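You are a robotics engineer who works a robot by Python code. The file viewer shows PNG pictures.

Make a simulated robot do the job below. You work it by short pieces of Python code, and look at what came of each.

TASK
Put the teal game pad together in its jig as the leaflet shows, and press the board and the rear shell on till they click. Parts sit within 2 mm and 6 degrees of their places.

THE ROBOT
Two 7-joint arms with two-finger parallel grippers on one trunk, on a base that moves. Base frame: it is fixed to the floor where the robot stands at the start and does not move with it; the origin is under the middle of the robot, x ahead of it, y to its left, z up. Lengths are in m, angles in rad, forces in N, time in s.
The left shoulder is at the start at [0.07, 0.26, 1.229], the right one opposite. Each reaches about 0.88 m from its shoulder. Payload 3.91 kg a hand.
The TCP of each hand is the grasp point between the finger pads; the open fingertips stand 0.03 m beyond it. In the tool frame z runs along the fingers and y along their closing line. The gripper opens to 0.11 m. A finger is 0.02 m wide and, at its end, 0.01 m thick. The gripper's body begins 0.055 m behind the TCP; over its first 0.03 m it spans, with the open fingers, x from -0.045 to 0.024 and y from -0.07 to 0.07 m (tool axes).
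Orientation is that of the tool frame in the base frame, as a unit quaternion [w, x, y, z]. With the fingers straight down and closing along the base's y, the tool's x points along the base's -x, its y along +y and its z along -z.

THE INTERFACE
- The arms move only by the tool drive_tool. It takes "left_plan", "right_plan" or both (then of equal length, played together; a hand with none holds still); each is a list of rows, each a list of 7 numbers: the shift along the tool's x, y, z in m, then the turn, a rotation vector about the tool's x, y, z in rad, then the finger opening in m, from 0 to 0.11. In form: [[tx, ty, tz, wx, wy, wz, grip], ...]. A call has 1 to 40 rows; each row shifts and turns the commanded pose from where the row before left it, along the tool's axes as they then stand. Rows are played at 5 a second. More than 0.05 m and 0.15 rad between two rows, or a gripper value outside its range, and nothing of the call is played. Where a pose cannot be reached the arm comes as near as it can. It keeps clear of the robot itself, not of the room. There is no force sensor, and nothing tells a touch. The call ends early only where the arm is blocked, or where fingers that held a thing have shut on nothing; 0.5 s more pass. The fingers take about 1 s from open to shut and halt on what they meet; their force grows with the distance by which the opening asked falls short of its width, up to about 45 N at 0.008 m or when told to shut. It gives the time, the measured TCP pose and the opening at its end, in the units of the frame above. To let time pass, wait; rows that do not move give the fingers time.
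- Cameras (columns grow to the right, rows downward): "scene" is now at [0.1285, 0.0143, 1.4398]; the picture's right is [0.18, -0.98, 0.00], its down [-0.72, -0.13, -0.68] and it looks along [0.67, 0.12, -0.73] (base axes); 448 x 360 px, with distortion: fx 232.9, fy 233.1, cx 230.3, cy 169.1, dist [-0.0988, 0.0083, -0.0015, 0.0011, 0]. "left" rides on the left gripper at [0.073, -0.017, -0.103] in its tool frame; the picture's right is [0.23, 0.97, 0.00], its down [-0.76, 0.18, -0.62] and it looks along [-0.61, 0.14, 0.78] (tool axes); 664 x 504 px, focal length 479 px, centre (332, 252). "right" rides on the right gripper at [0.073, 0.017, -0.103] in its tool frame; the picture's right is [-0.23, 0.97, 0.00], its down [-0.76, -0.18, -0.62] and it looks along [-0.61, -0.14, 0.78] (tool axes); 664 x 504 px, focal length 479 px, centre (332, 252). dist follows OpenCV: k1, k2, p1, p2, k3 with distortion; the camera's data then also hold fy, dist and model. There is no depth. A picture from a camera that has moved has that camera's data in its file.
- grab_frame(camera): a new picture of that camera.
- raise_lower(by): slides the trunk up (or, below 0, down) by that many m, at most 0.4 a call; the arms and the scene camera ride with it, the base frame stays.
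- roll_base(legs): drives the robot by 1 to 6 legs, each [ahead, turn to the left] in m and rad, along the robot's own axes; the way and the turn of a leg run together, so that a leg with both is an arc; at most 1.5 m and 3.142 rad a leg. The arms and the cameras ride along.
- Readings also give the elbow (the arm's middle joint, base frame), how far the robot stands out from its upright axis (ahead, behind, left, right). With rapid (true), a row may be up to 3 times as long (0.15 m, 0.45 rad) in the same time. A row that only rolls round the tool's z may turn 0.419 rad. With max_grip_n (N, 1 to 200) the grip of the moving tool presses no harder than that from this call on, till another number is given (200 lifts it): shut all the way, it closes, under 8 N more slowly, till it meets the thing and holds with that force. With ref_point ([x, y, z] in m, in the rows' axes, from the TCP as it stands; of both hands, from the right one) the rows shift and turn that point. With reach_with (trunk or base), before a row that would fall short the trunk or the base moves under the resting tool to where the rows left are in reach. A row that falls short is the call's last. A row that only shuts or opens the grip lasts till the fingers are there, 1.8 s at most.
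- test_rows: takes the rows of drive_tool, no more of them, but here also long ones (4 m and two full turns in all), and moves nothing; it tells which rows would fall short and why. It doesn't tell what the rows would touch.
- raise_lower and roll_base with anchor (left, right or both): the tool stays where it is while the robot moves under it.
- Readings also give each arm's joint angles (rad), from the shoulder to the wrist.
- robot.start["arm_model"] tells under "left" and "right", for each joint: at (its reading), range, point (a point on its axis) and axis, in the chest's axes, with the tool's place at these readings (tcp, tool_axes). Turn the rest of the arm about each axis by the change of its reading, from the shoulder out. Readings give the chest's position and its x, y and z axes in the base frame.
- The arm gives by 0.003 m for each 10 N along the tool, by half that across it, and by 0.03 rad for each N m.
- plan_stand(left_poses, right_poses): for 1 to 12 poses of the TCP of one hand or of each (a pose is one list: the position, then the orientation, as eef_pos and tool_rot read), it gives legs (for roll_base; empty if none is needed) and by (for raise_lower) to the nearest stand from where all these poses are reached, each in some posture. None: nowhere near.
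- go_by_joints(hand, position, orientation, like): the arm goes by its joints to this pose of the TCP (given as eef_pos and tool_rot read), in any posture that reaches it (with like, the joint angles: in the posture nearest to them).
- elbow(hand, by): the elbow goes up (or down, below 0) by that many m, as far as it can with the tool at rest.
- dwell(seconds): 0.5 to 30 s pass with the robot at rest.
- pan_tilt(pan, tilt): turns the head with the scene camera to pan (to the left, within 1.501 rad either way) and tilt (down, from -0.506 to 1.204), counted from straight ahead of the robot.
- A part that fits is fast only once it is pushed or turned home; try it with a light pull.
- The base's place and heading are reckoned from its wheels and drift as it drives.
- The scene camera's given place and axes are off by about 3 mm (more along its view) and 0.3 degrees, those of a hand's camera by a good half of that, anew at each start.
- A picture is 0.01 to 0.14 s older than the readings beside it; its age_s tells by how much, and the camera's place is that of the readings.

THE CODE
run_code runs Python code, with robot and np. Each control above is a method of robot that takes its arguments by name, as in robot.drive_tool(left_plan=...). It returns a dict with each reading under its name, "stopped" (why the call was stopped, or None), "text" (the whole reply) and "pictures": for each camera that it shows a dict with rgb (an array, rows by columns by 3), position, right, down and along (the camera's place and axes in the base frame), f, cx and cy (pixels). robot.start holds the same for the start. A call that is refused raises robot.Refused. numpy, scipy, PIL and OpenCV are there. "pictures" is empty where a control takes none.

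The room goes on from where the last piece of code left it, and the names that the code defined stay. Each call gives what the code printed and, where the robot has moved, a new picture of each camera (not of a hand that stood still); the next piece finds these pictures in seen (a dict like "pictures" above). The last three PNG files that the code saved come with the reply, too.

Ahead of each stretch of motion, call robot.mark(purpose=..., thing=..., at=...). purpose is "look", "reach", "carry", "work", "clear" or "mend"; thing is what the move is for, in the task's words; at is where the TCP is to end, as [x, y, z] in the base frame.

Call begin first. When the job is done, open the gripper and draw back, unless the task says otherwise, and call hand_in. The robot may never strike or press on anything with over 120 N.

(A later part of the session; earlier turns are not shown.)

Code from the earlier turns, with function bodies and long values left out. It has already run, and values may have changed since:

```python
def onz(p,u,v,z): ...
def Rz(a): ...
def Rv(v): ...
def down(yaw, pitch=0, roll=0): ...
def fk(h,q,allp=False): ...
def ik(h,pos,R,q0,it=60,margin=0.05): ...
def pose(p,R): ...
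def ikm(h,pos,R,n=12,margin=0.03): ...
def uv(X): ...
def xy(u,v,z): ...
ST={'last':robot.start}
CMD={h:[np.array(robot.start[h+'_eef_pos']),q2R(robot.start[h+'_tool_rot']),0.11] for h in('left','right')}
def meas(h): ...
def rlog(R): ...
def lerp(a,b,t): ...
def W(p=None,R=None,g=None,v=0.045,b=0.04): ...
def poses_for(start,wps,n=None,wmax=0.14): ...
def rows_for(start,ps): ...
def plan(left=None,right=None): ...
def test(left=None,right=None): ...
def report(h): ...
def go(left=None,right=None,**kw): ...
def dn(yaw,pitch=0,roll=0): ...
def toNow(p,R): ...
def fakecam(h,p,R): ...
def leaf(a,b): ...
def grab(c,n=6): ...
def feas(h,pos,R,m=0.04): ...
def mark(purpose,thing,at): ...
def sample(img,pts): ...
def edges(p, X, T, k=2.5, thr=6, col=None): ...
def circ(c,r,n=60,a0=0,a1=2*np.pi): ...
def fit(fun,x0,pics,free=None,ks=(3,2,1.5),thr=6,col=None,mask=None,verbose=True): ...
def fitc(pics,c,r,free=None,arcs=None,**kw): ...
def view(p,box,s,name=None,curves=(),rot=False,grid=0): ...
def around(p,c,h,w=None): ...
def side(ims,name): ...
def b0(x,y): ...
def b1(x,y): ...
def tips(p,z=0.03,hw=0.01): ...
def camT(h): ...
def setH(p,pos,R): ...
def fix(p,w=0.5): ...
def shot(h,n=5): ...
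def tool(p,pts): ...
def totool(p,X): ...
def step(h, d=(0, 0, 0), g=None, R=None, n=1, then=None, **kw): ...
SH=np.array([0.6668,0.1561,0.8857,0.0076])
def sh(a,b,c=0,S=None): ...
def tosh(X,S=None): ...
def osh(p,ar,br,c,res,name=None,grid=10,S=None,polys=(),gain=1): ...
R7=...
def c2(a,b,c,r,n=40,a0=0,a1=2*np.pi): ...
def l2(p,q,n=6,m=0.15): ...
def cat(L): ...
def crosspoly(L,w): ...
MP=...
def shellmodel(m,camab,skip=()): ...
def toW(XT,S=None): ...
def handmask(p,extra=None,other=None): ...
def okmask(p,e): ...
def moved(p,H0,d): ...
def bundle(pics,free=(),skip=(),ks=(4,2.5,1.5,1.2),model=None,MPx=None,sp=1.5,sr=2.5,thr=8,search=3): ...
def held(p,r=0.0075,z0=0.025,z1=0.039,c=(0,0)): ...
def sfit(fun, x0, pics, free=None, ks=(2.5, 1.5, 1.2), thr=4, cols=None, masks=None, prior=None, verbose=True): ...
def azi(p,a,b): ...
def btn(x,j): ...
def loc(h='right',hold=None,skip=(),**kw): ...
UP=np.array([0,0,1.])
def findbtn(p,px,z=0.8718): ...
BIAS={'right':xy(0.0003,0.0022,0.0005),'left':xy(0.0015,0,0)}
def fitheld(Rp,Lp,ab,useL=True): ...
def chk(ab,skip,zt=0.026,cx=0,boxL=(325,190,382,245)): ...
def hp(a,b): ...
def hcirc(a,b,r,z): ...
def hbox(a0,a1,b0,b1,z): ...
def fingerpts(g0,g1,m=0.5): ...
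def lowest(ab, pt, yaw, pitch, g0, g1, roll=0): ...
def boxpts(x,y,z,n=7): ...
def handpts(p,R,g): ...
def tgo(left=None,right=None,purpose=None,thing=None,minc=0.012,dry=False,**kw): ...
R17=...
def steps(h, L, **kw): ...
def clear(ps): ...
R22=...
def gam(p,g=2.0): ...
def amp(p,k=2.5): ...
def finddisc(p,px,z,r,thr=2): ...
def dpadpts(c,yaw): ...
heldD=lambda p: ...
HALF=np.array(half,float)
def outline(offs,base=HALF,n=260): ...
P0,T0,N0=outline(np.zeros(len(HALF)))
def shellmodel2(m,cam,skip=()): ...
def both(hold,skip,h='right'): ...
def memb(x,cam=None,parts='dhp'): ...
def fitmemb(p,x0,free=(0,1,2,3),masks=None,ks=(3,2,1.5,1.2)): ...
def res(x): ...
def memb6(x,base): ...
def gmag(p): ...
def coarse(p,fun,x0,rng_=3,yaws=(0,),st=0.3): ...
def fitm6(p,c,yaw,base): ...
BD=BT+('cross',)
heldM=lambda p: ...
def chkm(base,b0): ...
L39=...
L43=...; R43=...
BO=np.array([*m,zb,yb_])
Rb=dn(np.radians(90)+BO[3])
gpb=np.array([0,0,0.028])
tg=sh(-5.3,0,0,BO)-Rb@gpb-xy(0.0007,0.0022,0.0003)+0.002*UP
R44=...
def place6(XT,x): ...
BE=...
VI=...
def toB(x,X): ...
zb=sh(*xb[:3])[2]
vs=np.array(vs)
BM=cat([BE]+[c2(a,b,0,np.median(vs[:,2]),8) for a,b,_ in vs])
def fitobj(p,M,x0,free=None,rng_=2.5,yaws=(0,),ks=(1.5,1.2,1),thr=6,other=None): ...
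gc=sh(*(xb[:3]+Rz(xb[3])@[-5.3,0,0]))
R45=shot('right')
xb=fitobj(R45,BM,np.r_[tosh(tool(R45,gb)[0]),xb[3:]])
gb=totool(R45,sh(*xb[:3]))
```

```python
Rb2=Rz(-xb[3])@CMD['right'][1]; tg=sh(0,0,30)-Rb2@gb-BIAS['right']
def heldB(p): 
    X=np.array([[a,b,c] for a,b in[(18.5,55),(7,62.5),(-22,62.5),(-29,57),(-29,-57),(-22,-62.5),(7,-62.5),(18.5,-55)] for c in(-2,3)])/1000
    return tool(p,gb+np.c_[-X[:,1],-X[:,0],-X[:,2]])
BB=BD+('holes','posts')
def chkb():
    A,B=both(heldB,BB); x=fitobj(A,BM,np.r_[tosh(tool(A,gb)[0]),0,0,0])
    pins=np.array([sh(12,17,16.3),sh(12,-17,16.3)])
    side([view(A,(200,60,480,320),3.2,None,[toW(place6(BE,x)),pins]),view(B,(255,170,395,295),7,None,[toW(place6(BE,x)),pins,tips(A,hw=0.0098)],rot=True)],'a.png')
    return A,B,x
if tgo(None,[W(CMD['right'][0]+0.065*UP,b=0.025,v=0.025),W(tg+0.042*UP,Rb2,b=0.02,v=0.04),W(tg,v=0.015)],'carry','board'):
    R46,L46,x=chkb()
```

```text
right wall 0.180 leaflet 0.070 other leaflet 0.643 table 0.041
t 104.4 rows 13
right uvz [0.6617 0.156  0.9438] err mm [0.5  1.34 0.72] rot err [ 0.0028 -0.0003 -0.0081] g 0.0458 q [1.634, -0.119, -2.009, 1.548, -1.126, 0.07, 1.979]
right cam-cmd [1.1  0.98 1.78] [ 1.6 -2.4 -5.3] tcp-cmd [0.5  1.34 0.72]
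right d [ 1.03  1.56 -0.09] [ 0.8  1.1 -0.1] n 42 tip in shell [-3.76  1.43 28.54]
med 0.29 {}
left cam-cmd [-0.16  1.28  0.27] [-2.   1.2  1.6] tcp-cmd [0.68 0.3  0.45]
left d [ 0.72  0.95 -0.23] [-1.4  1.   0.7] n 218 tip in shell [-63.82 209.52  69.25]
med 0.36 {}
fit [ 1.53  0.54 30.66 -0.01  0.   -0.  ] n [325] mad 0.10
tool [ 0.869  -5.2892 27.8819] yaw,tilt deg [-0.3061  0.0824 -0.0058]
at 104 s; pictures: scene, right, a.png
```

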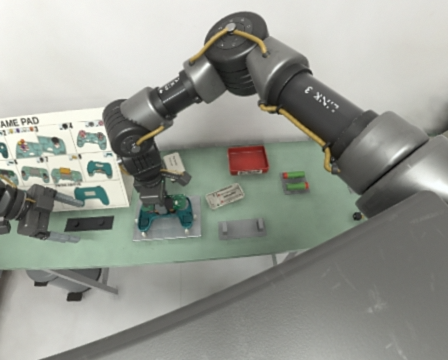

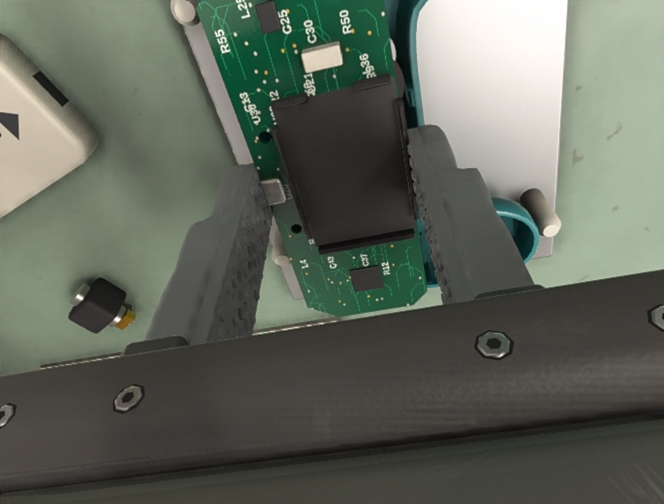

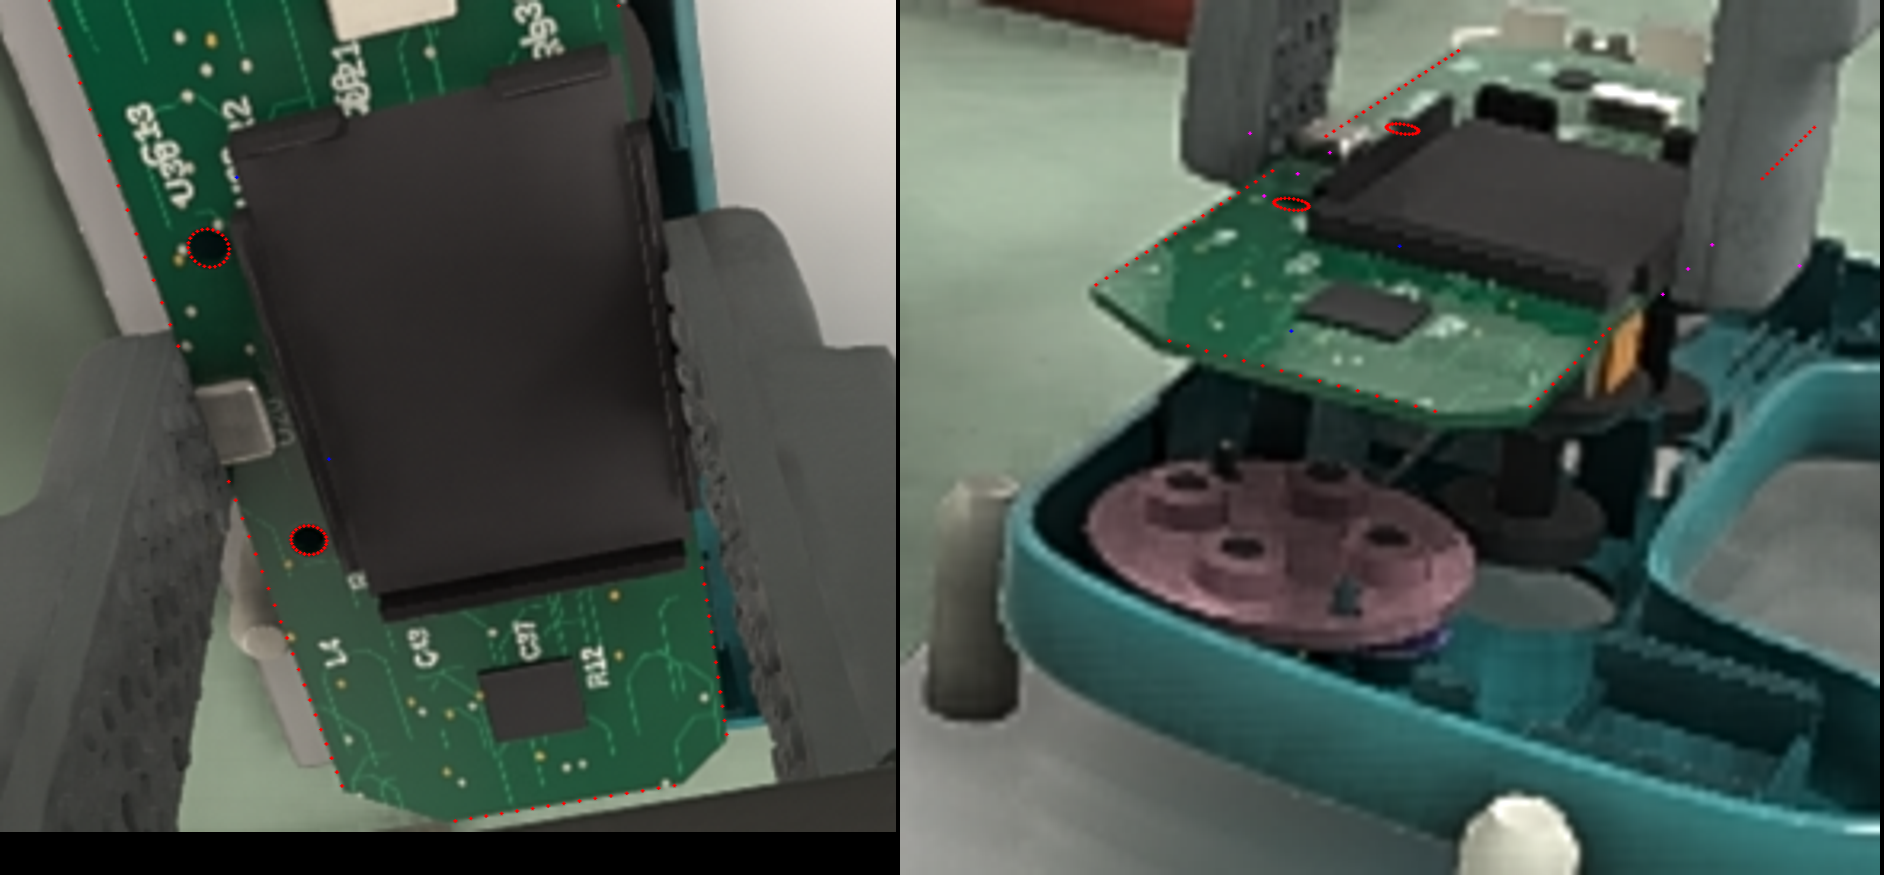

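```python
steps('right',[(-1.0,-0.35,-2.5,None,0.003),(-0.5,-0.2,-3.5,None,0.0024),(0,0,-3.5),(0,0,-2.0)])
R47,L47,x=chkb()
view(gam(R47,1.8),(245,115,315,245),7,'b.png',[np.array([sh(12,17,16.3),sh(12,-17,16.3)])]);
```

```text
t 105.5
right uvz [0.6601 0.1559 0.9345] err mm [0.43 1.73 2.92] rot err [ 0.0013 -0.0016 -0.0035] g 0.0458 q [1.613, -0.124, -2.019, 1.538, -1.117, 0.054, 1.967]
right cam-cmd [1.66 1.48 2.47] [ 0.4 -1.5 -5. ] tcp-cmd [0.43 1.73 2.92]
right d [ 0.18  1.42 -0.6 ] [1.  0.5 0.5] n 80 tip in shell [-5.84  1.17 17.97]
med 0.32 {}
left cam-cmd [-0.27  1.31  0.26] [-1.9  1.2  1.6] tcp-cmd [0.58 0.32 0.45]
left d [ 1.08  0.6  -0.12] [-0.4  1.8 -0.5] n 197 tip in shell [-63.6  209.21  69.33]
med 0.36 {}
fit [-0.56  0.23 20.31  0.   -0.   -0.  ] n [323] mad 0.19
tool [ 0.9614 -5.2736 27.6645] yaw,tilt deg [ 0.1484 -0.161  -0.1904]
at 106 s; pictures: scene, right, a.png, b.png
```

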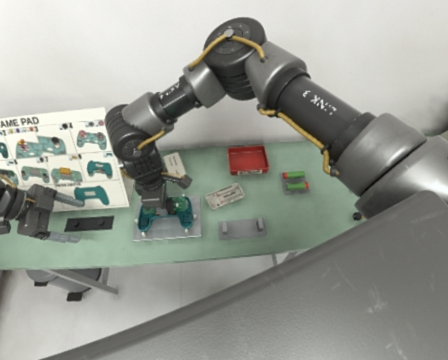

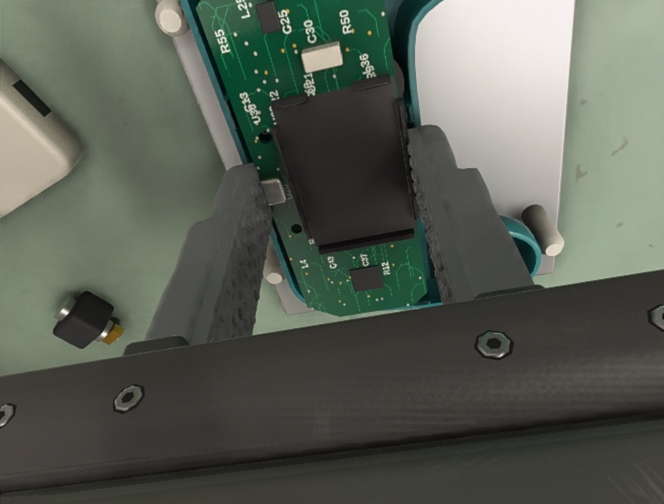

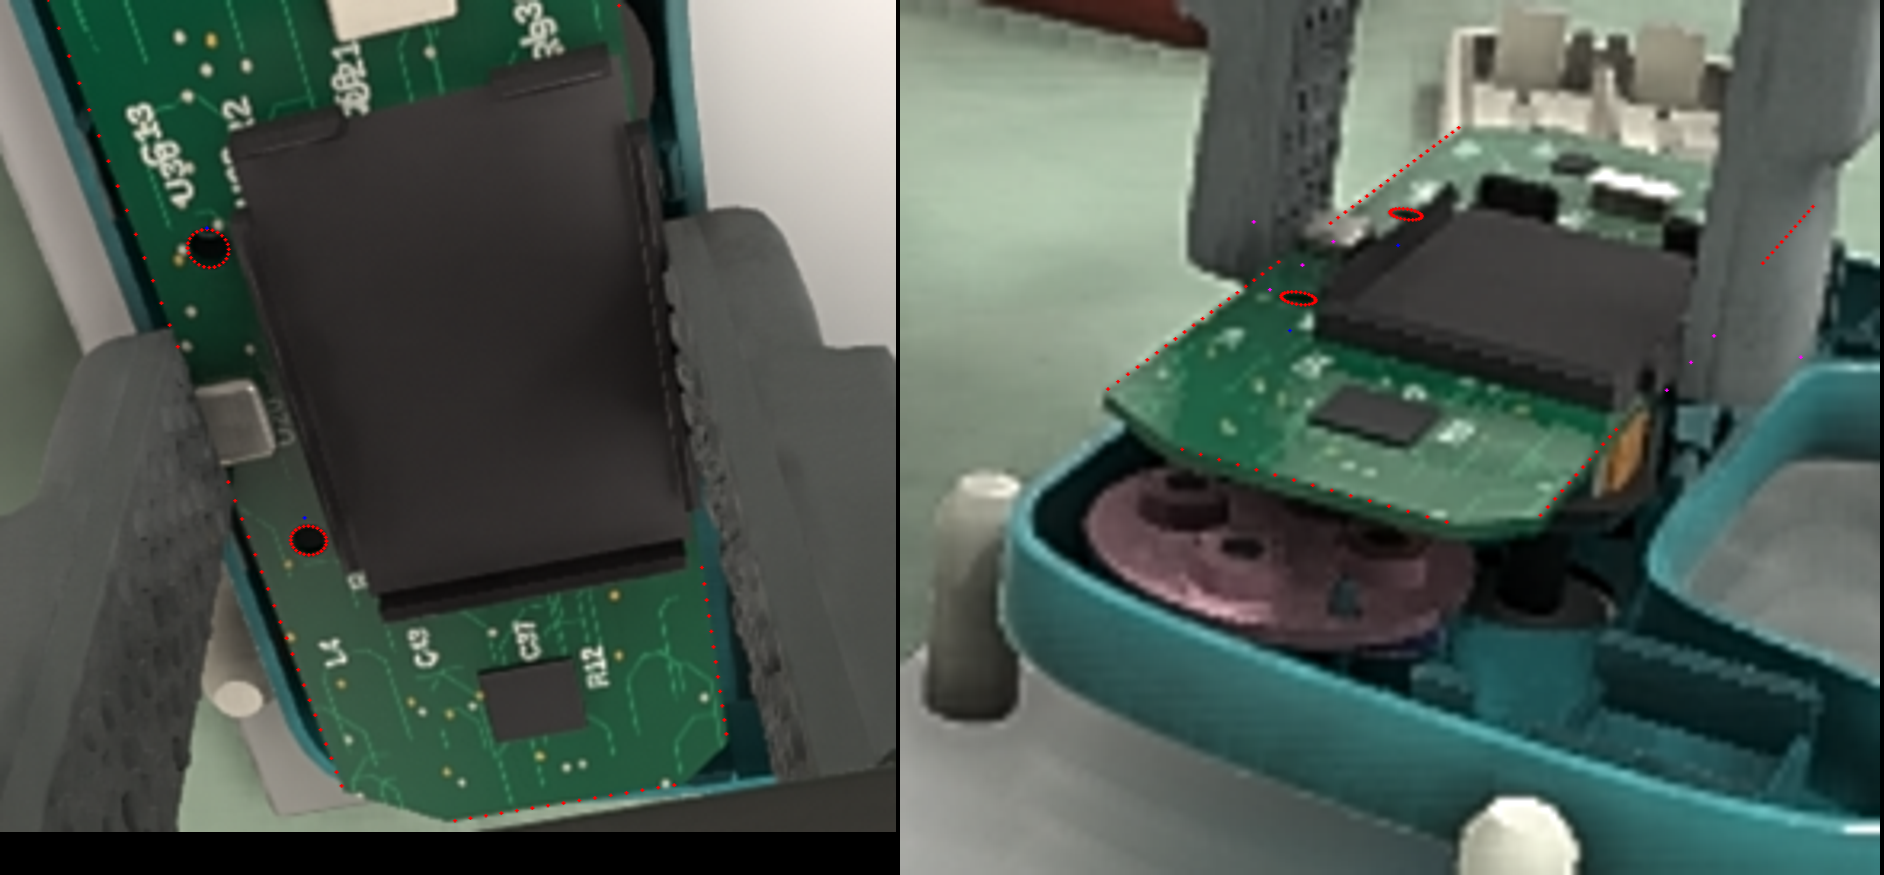

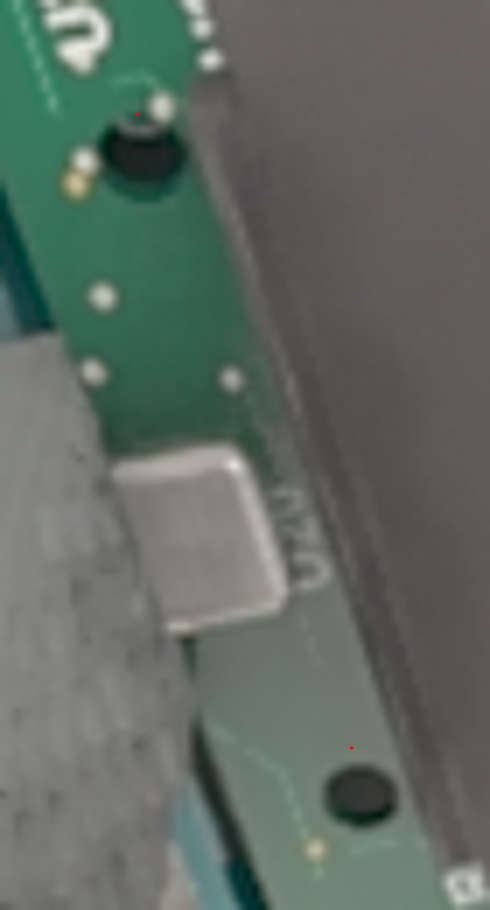

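```python
steps('right',[(0.4,-0.2,-1.5),(0,0,-1.5),(0,0,-1.5),(0,0,-1.0)])
R48,L48,x=chkb()
view(gam(R48,1.8),(245,115,315,245),7,'b.png',[np.array([sh(12,17,16.3),sh(12,-17,16.3)])]);
```

```text
t 106.5
right uvz [0.6602 0.1565 0.9275] err mm [0.06 2.54 1.42] rot err [ 0.      0.     -0.0035] g 0.0458 q [1.6, -0.126, -2.026, 1.527, -1.112, 0.047, 1.958]
right cam-cmd [0.49 3.29 3.01] [ 2.5 -0.9 -2.3] tcp-cmd [0.06 2.54 1.42]
right d [ 0.71  0.   -0.56] [-0.5  0.4  0.6] n 68 tip in shell [-5.71  0.83 12.04]
med 0.29 {}
left cam-cmd [-0.19  1.19  0.26] [-1.9  1.2  1.6] tcp-cmd [0.56 0.22 0.45]
left d [ 0.9   0.78 -0.09] [-0.7  1.3 -0. ] n 185 tip in shell [-63.74 209.28  69.36]
med 0.39 {}
fit [-0.42 -0.09 14.33  0.   -0.   -0.  ] n [319] mad 0.19
tool [ 0.9468 -5.2876 27.7082] yaw,tilt deg [ 0.2291 -0.1978 -0.1368]
at 107 s; pictures: scene, right, a.png, b.png
```

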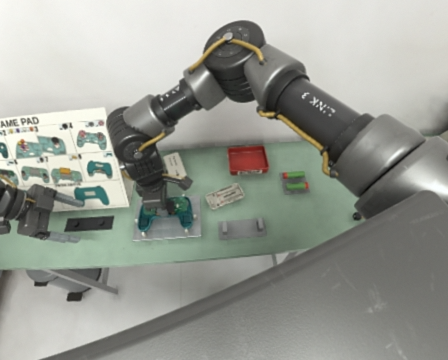

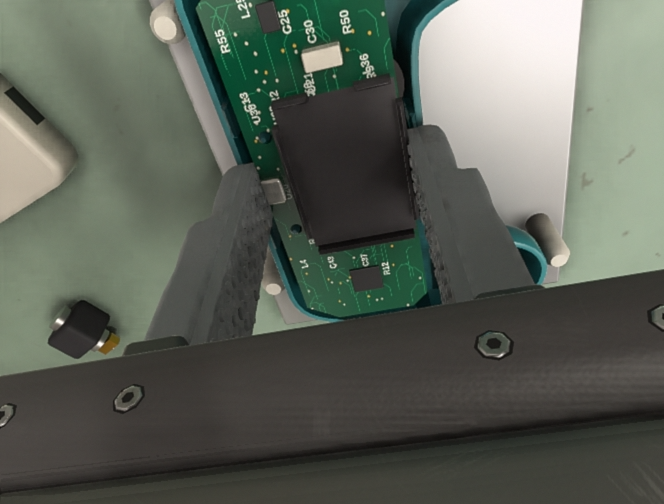

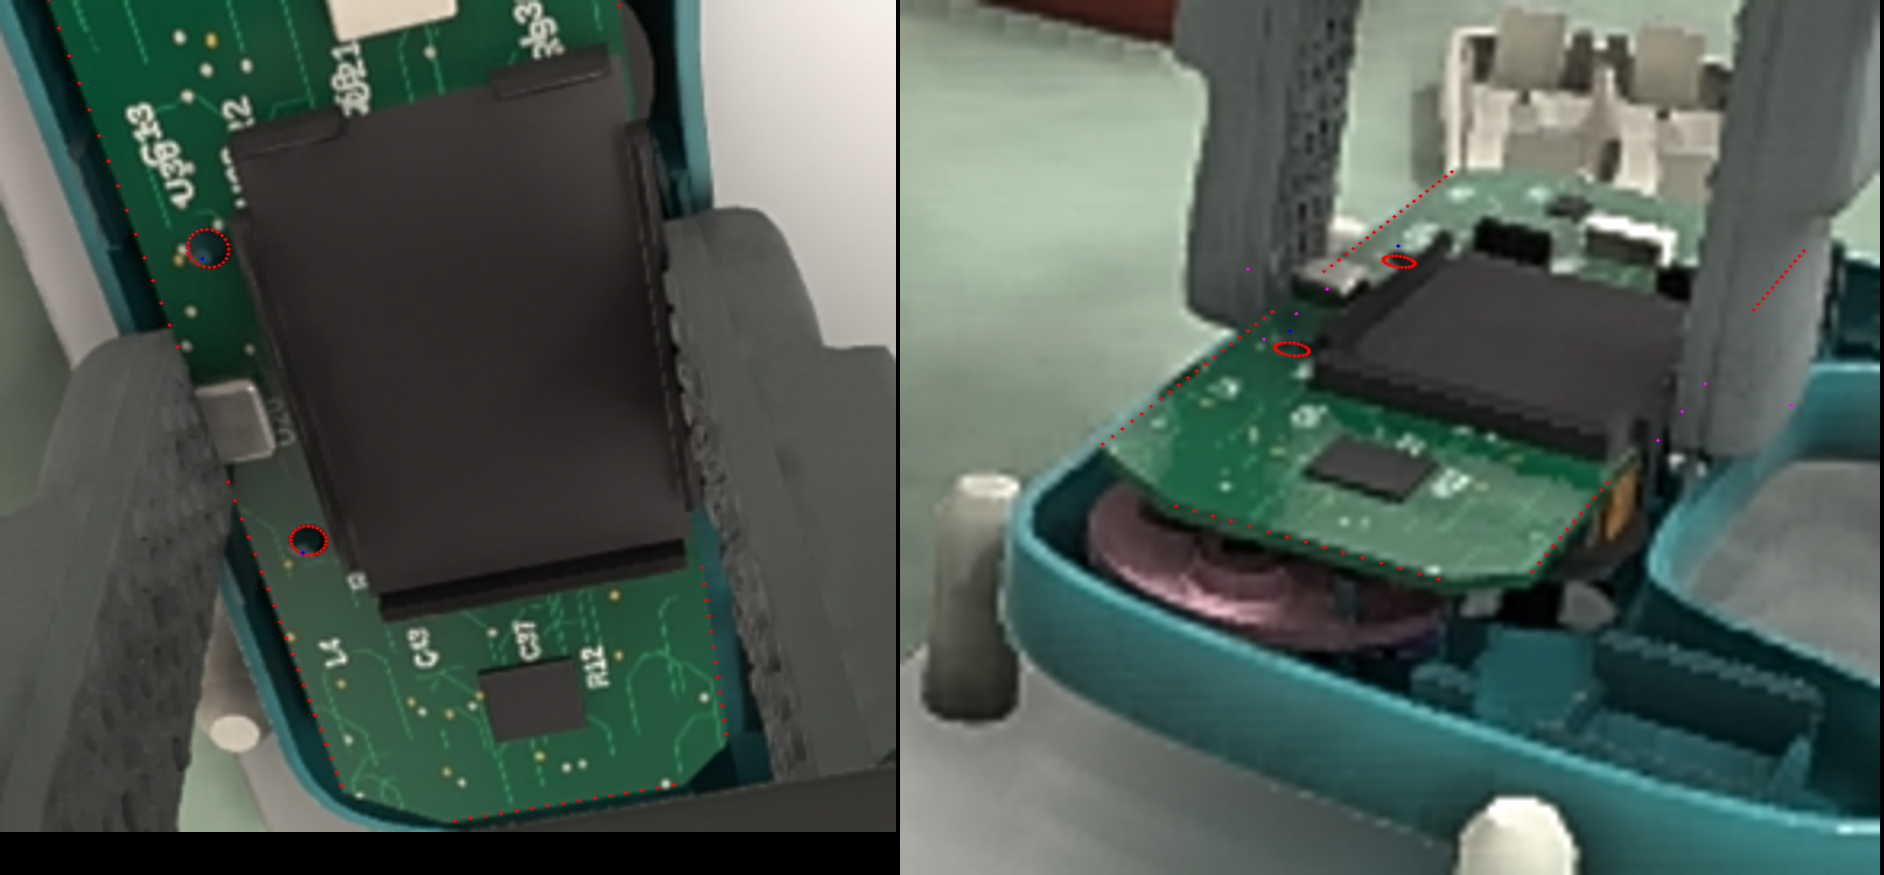

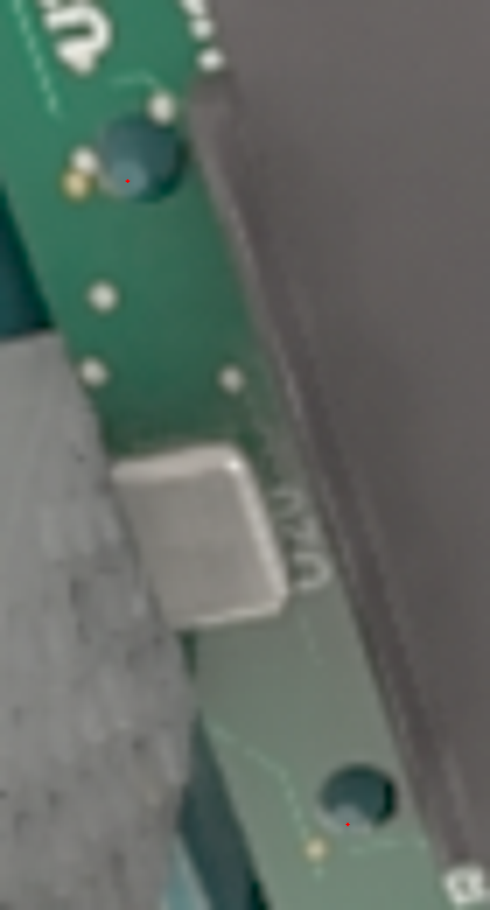

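```python
mark('work','board',CMD['right'][0]-0.002*UP)
steps('right',[(0.2,0,-1.7),(0,0,-2),(0,0,-2),(0,0,-2),(0,0,0)])
R49,L49,x=chkb()
```

```text
t 107.6
right uvz [0.6605 0.1565 0.927 ] err mm [0.18 2.57 8.62] rot err [ 0.0009  0.0084 -0.0035] g 0.0458 q [1.595, -0.124, -2.026, 1.511, -1.11, 0.058, 1.943]
right cam-cmd [ 1.02  1.57 10.39] [ 1.4  8.3 -3.4] tcp-cmd [0.18 2.57 8.62]
right d [ 0.49  0.85 -0.86] [0.1 0.2 1.5] n 66 tip in shell [-5.67  0.85 11.33]
med 0.32 {}
left cam-cmd [-1.44 -0.23  1.  ] [-2.3  1.4  2.6] tcp-cmd [ 0.1  -0.9   1.25]
left d [ 0.57  1.29 -0.02] [ 0.3  1.  -0.6] n 182 tip in shell [-64.89 208.56  70.19]
med 0.37 {}
fit [-0.36 -0.07 13.61  0.   -0.    0.01] n [317] mad 0.20
tool [ 0.9602 -5.286  27.6731] yaw,tilt deg [ 0.2408 -0.1715  0.3302]
at 108 s; pictures: scene, a.png
```

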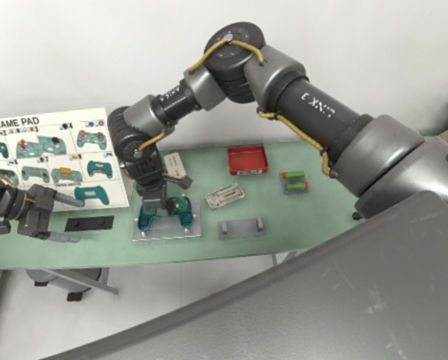

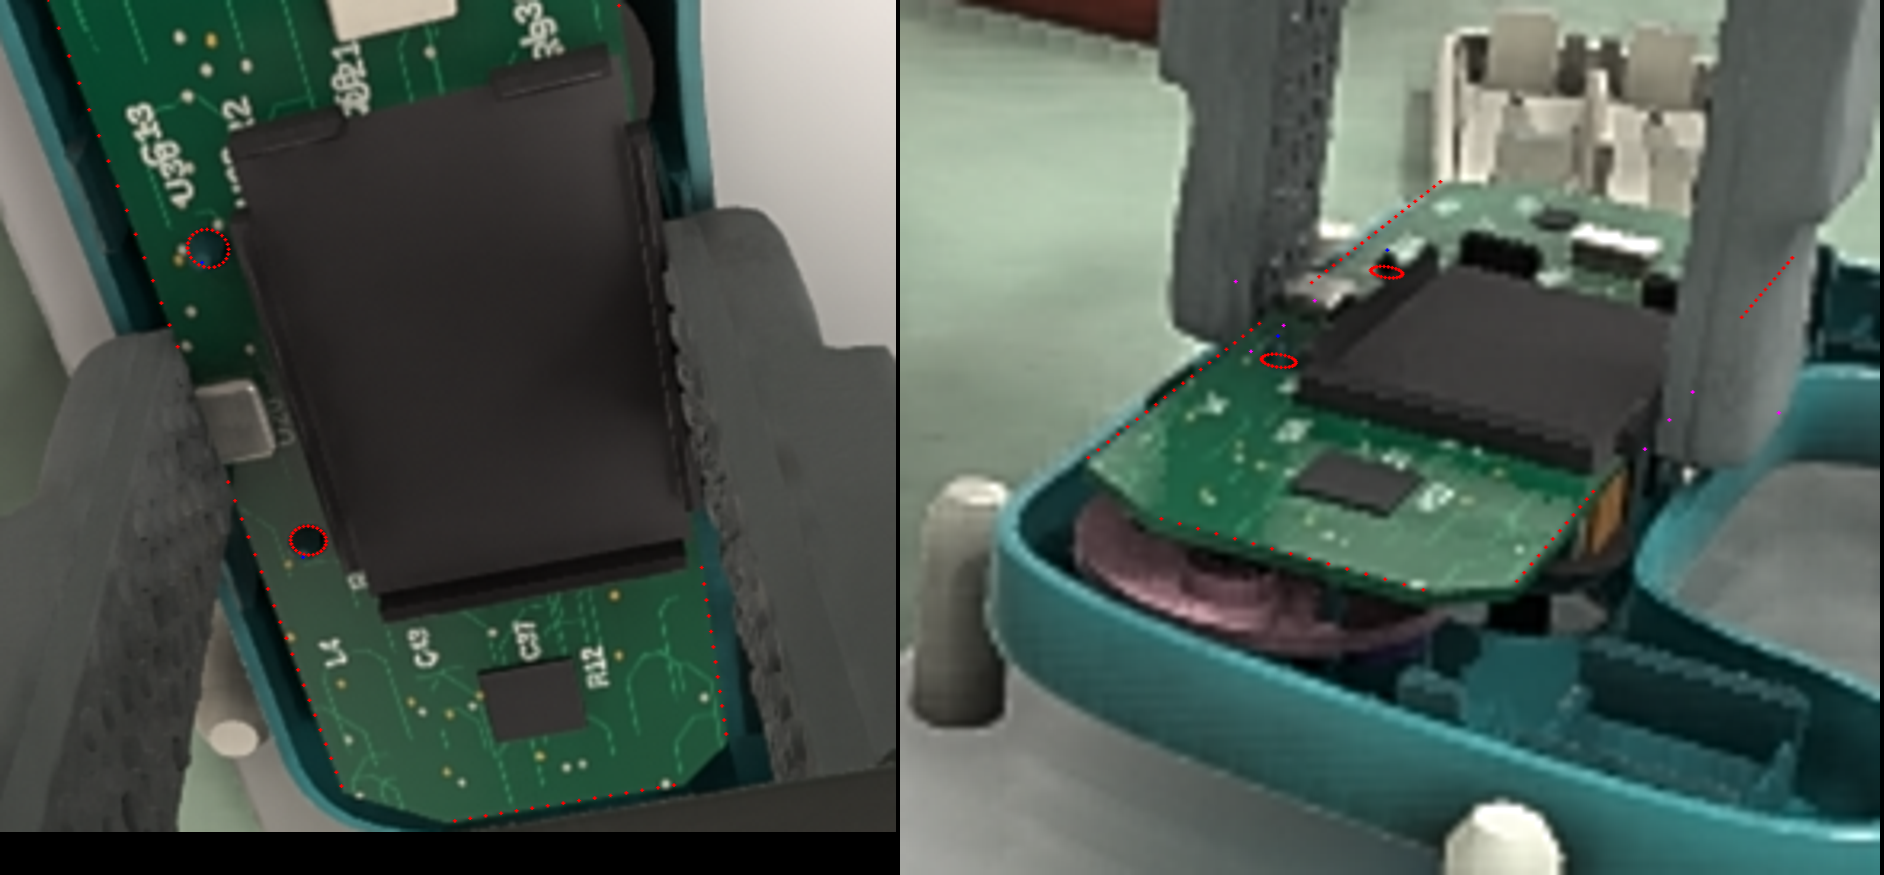

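```python
tab=np.array([sh(a,b,11) for a in(-30.5,-32) for b in(7,10,13)])
fe=np.array([tool(R49,[x_,0.0235,0.03])[0] for x_ in np.linspace(-0.0098,0.0098,5)])
side([view(gam(L43,1.8),(268,212,308,246),16,None,[tab],rot=True),view(gam(L48,1.8),(268,212,308,246),16,None,[tab],rot=True),view(gam(L49,1.8),(269,212,309,246),16,None,[tab,fe],rot=True)],'a.png')
# tab heights from earlier pictures
side([osh(p,(-40,-22),(-18,18),11,0.06,gain=2.2,grid=5) for p in (R7,R17)],'b.png')
side([osh(p,(-40,-22),(-18,18),11,0.06,gain=2.2,grid=5) for p in (R22,L39)],'c.png')
```

```text
at 108 s; pictures: a.png, b.png, c.png
```

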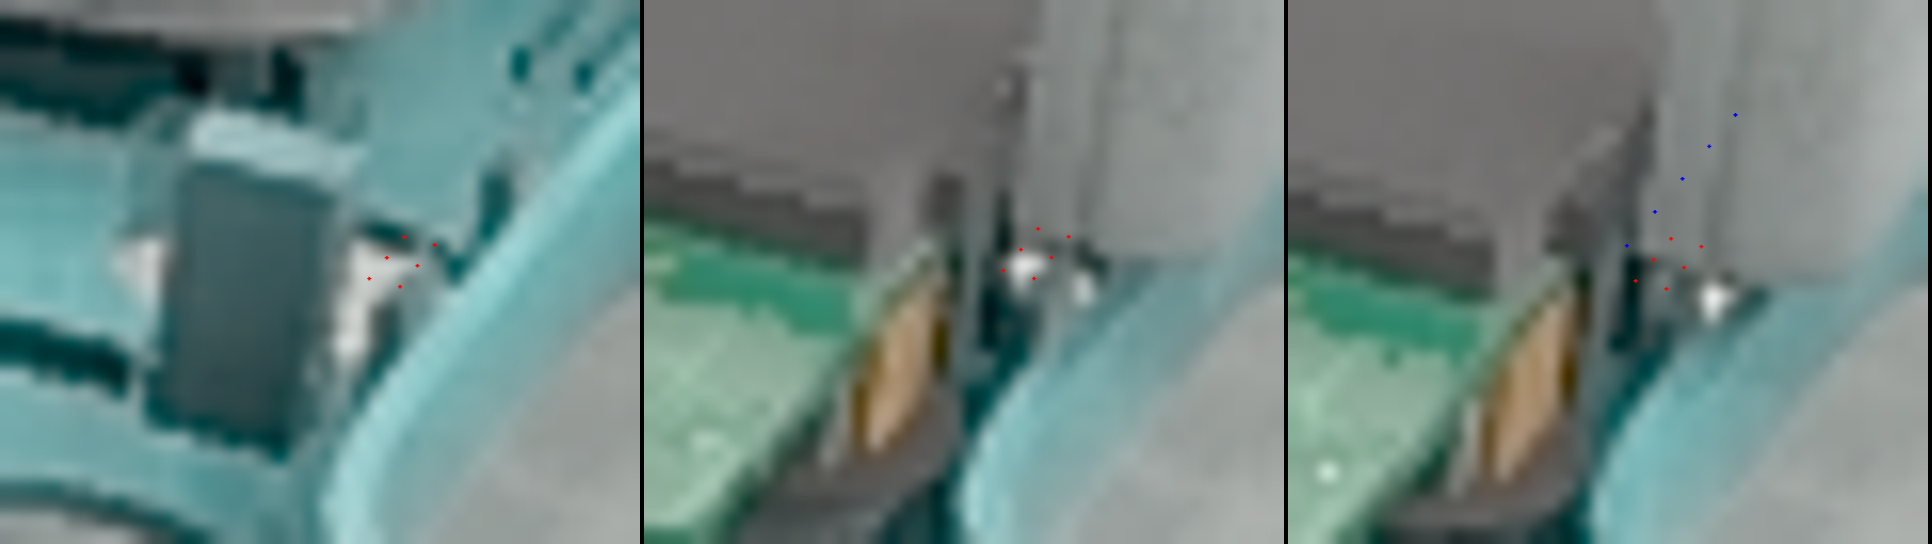

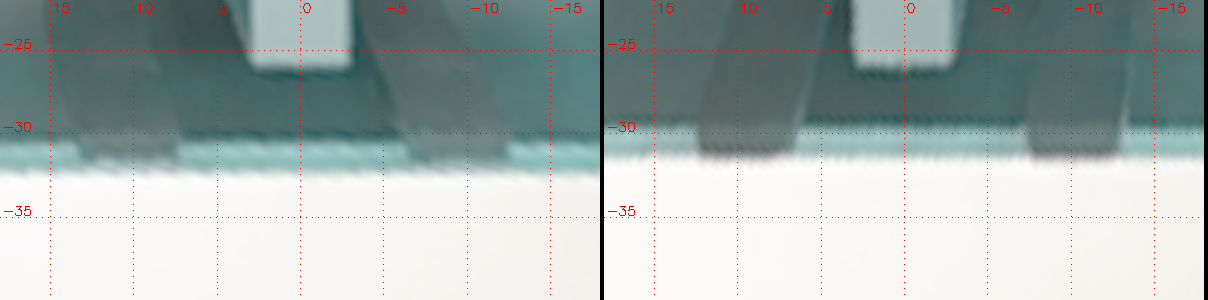

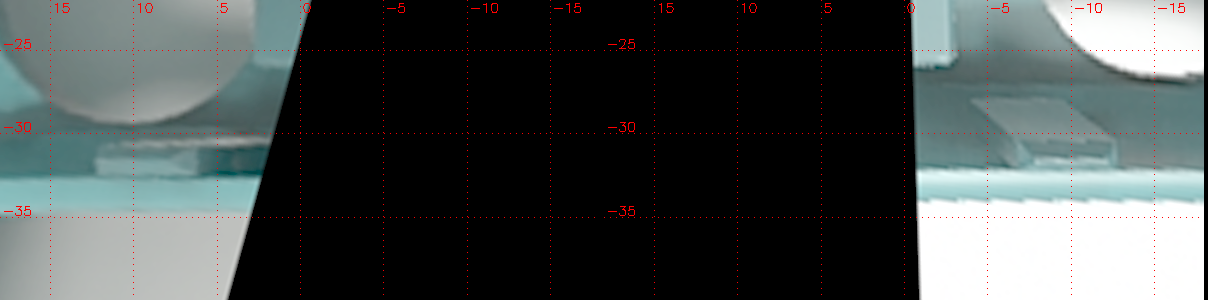

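```python
steps('right',[(0,0,-2),(0,0,-1.5),(0,0,-1.5),(0,0,0)],max_grip_n=45)
R50,L50,x=chkb()
```

```text
t 108.5
right uvz [0.6608 0.1559 0.9264] err mm [ 0.55  1.98 13.02] rot err [ 0.0009  0.0084 -0.0035] g 0.046 q [1.593, -0.124, -2.025, 1.51, -1.11, 0.058, 1.941]
right cam-cmd [ 0.98  1.59 15.2 ] [ 1.6  8.5 -3.2] tcp-cmd [ 0.55  1.98 13.02]
right d [ 0.3   1.17 -0.73] [-0.5  0.4  1. ] n 68 tip in shell [-5.7   0.86 11.07]
med 0.33 {}
left cam-cmd [-1.75 -0.36  1.2 ] [-2.1  0.9  2.6] tcp-cmd [-0.24 -1.03  1.35]
left d [ 0.59  1.43 -0.07] [ 0.2  0.6 -0.8] n 180 tip in shell [-65.18 208.58  70.29]
med 0.35 {}
fit [-0.36 -0.06 13.34  0.   -0.    0.01] n [315] mad 0.20
tool [ 0.9565 -5.3175 27.6824] yaw,tilt deg [ 0.2167 -0.2155  0.3602]
at 109 s; pictures: scene, a.png
```

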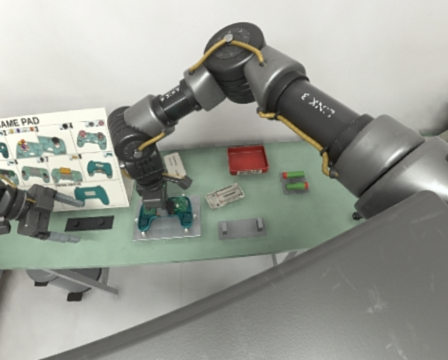

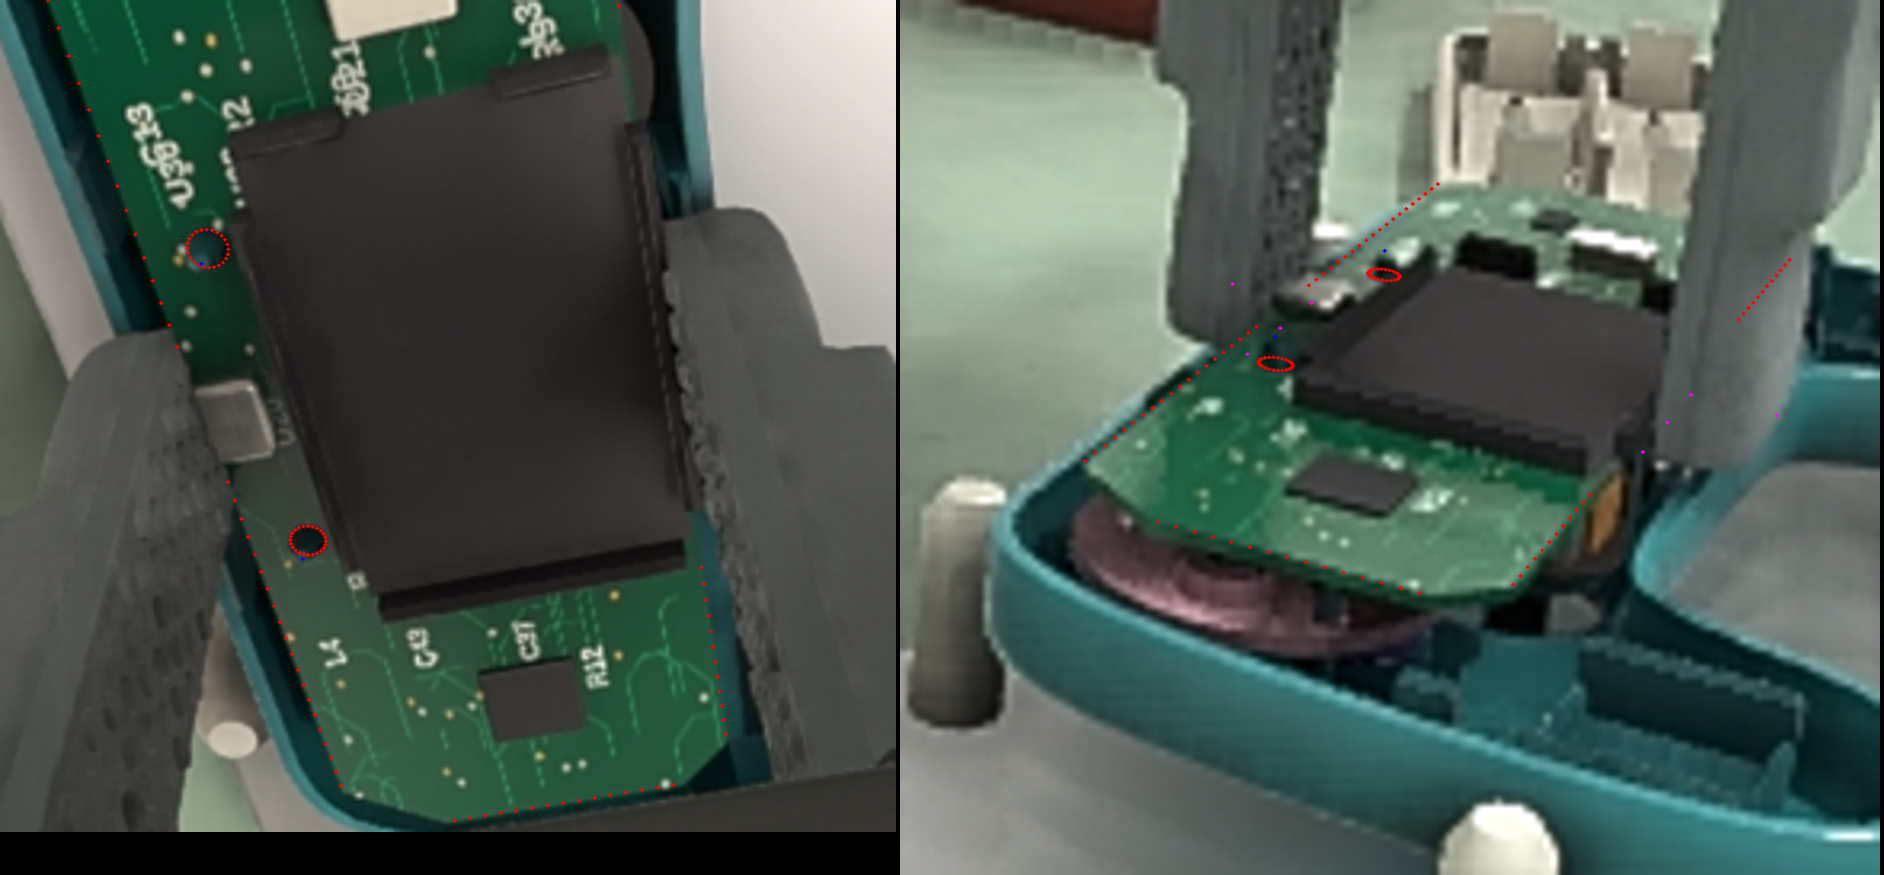

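```python
BS=cat([l2([18,20,0],[18,53,0],20,0),l2([18,54,0],[7,62,0],8),l2([6,62,0],[-21,62,0],15,0),l2([-22,62,0],[-28,56,0],5)])
BS2=cat([l2([18,54,-1.6],[7,62,-1.6],8),l2([6,62,-1.6],[-21,62,-1.6],15,0),l2([-22,62,-1.6],[-28,56,-1.6],5)])
for Lp,x0 in ((L46,[1.53,.54,30.66,-0.005,0,0]),(L47,[-.56,.23,20.3,0.0025,0,0]),(L48,[-.42,-.09,14.3,0.004,0,0]),(L49,[-.36,-.07,13.6,0.004,0,0.005]),(L50,[-.36,-.07,13.3,0.004,0,0.005])):
    a=sfit(lambda x,j:place6(BS,x),x0,[Lp],free=[2],ks=(1.2,1),verbose=False);b=sfit(lambda x,j:place6(BS2,x),x0,[Lp],free=[2],ks=(1.2,1),verbose=False); print(x0[2],round(a[2],2),round(b[2],2))
side([view(gam(p,1.8),(250,122,280,152),20) for p in (R48,R49,R50)],'a.png')
side([view(gam(p,1.6),(290,185,385,240),10,None,[toW(place6(BS2,np.array([-.36,0,12.64,0.004,0,0])))],rot=True) for p in (L48,L50)],'b.png')
print(ST['last']['text'])
```

```text
30.66 30.92 30.89
20.3 20.18 20.06
14.3 14.47 14.4
13.6 13.41 13.47
13.3 13.2 13.29
t: 108.5
left_eef_pos: [0.4995, 0.5001, 0.9817]
left_tool_rot: [0.227, 0.529, 0.804, -0.149]
left_gripper_width: 0.0904
left_joint angles: [1.595, 0.922, -1.939, 1.862, -0.833, 0.3, 0.838]
left_elbow: [0.2229, 0.6725, 1.2934]
right_eef_pos: [0.6103, 0.2976, 0.9264]
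right_tool_rot: [0.003, 0.785, -0.619, -0.003]
right_gripper_width: 0.046
right_joint angles: [1.593, -0.124, -2.025, 1.51, -1.11, 0.058, 1.941]
right_elbow: [0.7006, 0.1054, 1.2947]
right joints allow a turn about the tool's z of: [1.222, -5.236]
trunk travel left (down, up): [-0.809, 0.131]
robot x, y, heading: [0.2235, 0.0372, 0.539]
stands out: [0.541, 0.284, 0.622, 0.324]
chest position: [0.223, 0.0359, 1.299]
chest axes: [[0.8596, 0.5109, 0.0019], [-0.5109, 0.8596, 0.0002], [-0.0016, -0.0011, 1.0]]
head pan, tilt: [-0.4, 0.949]
at 109 s; pictures: a.png, b.png
```

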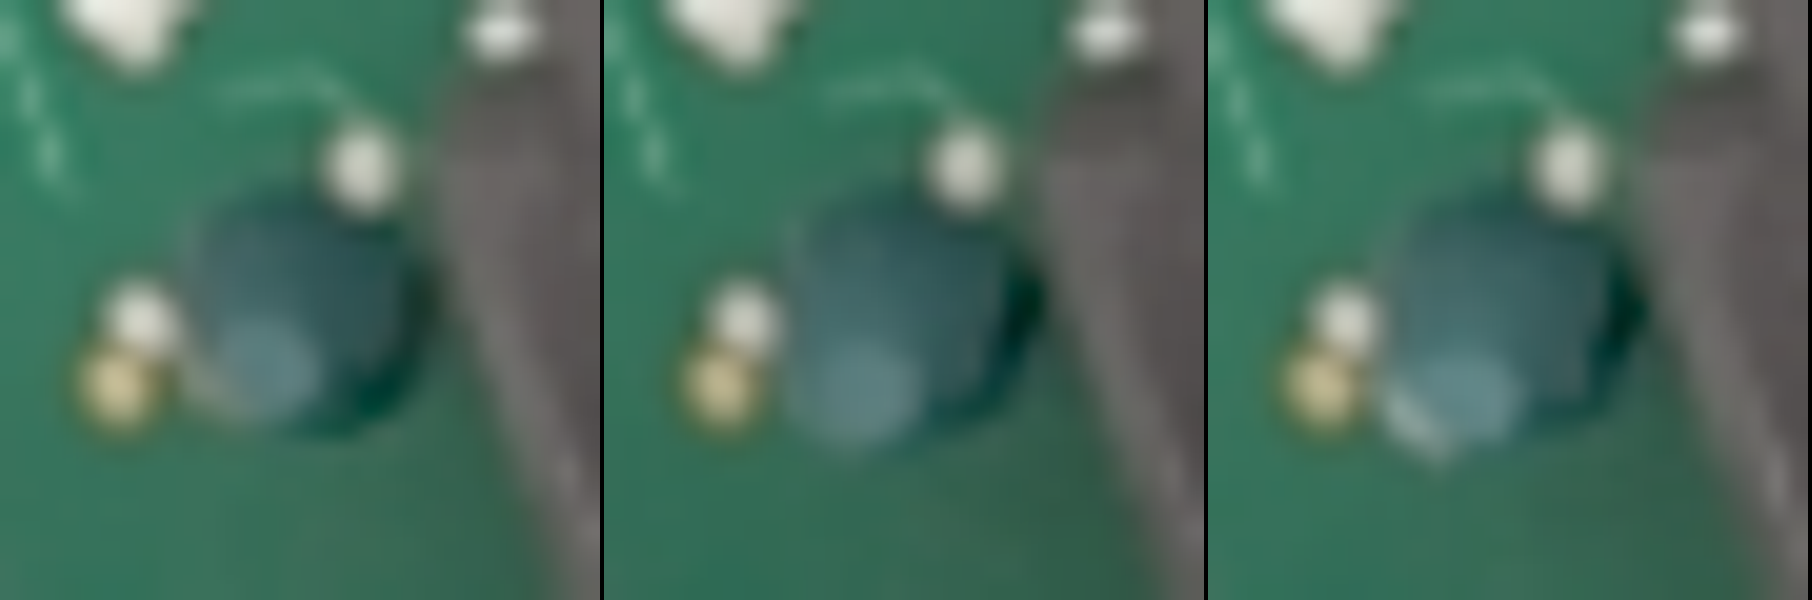

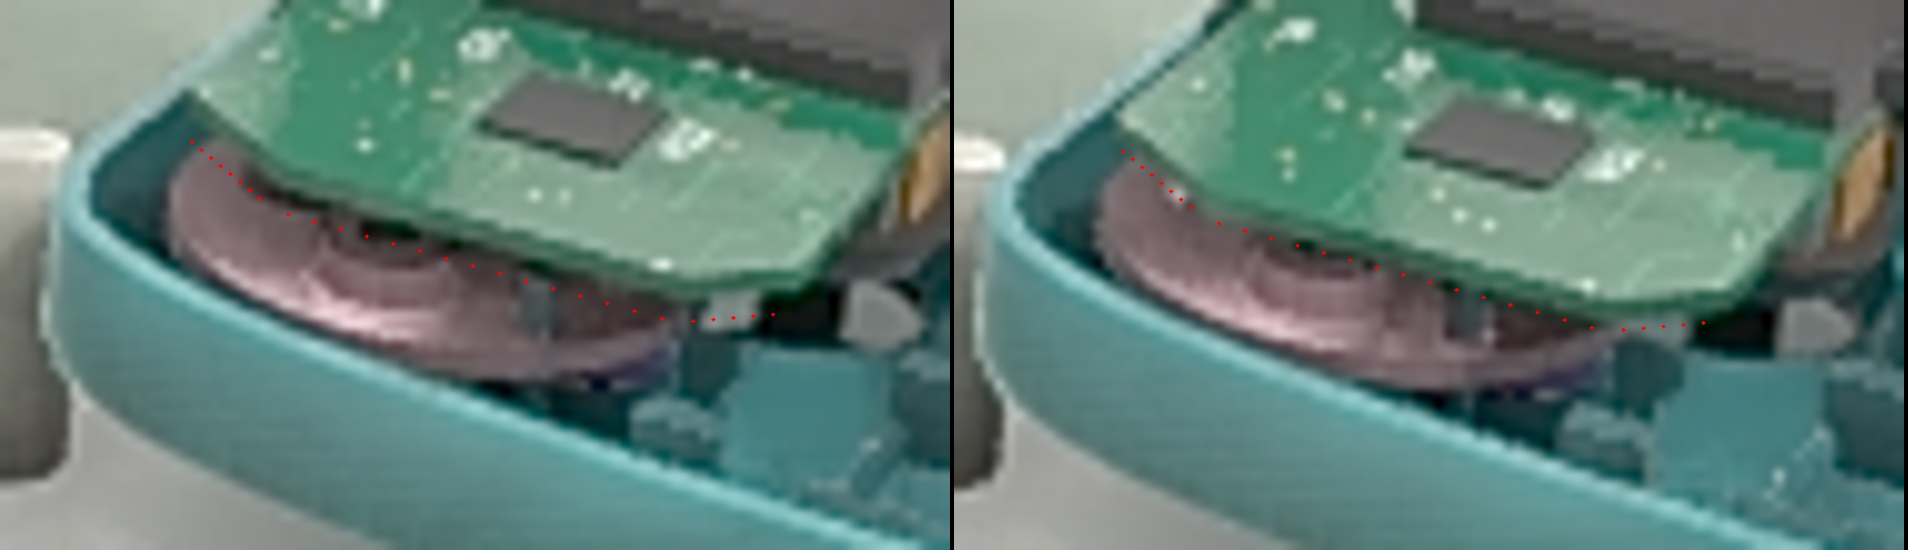

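```python
mark('work','board',CMD['right'][0]+0.0139*UP)
steps('right',[(0,0,4),(0,0,4),(0,0,3),(0,0,1.5),(0,0,1.4)])
def jigmodel(m,cam,skip=()):
    return cat([c2(m['ja'],m['jb'],m['jz'],m['jr'],20),c2(m['ja2'],-m['jb2'],m['jz'],m['jr'],20),c2(m['sa'],m['sb'],m['jz'],m['jr'],20),c2(m['sa2'],-m['sb2'],m['jz'],m['jr'],20),c2(m['ga'],m['gb'],m['jz'],m['jr'],20),c2(m['ga2'],-m['gb2'],m['jz'],m['jr'],20)])
def rimmodel(cam,z=None):
    P_,T,N=outline(np.array([MP['o%d'%i] for i in range(len(HALF))])); facing=((cam[:2]-P0)*N0).sum(1)>0
    Q=P_+N*np.where(facing,-1,1)[:,None]*MP['wt']/2; return np.c_[Q,np.full(len(Q),MP['rz'])],np.c_[T,np.zeros(len(T))]
R51=shot('right');L51=shot('left'); handmask(L51,[heldB(R51)],R51); bundle([L51],model=jigmodel)
side([view(p,(205,150,395,290),5,None,[toW(rimmodel(tosh(p['position']))),toW(jigmodel(MP,0))],rot=True) for p in (L48,L51)],'a.png')
side([view(gam(p,1.8),(250,122,280,152),14) for p in (R48,R50,R51)],'b.png')
```

```text
t 109.7
right uvz [0.6613 0.1569 0.9283] err mm [0.99 3.   1.02] rot err [-0.0016 -0.0013 -0.0022] g 0.046 q [1.599, -0.126, -2.019, 1.525, -1.119, 0.047, 1.955]
right cam-cmd [0.48 1.84 1.79] [ 1.   0.  -3.2] tcp-cmd [0.99 3.   1.02]
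left cam-cmd [0.02 0.99 1.17] [-1.3  1.9  0.5] tcp-cmd [0.68 0.3  1.85]
left d [ 0.89  0.34 -0.99] [0.1 1.2 1.4] n 76 tip in shell [-63.6  208.79  69.62]
med 0.28 {}
at 110 s; pictures: scene, a.png, b.png
```

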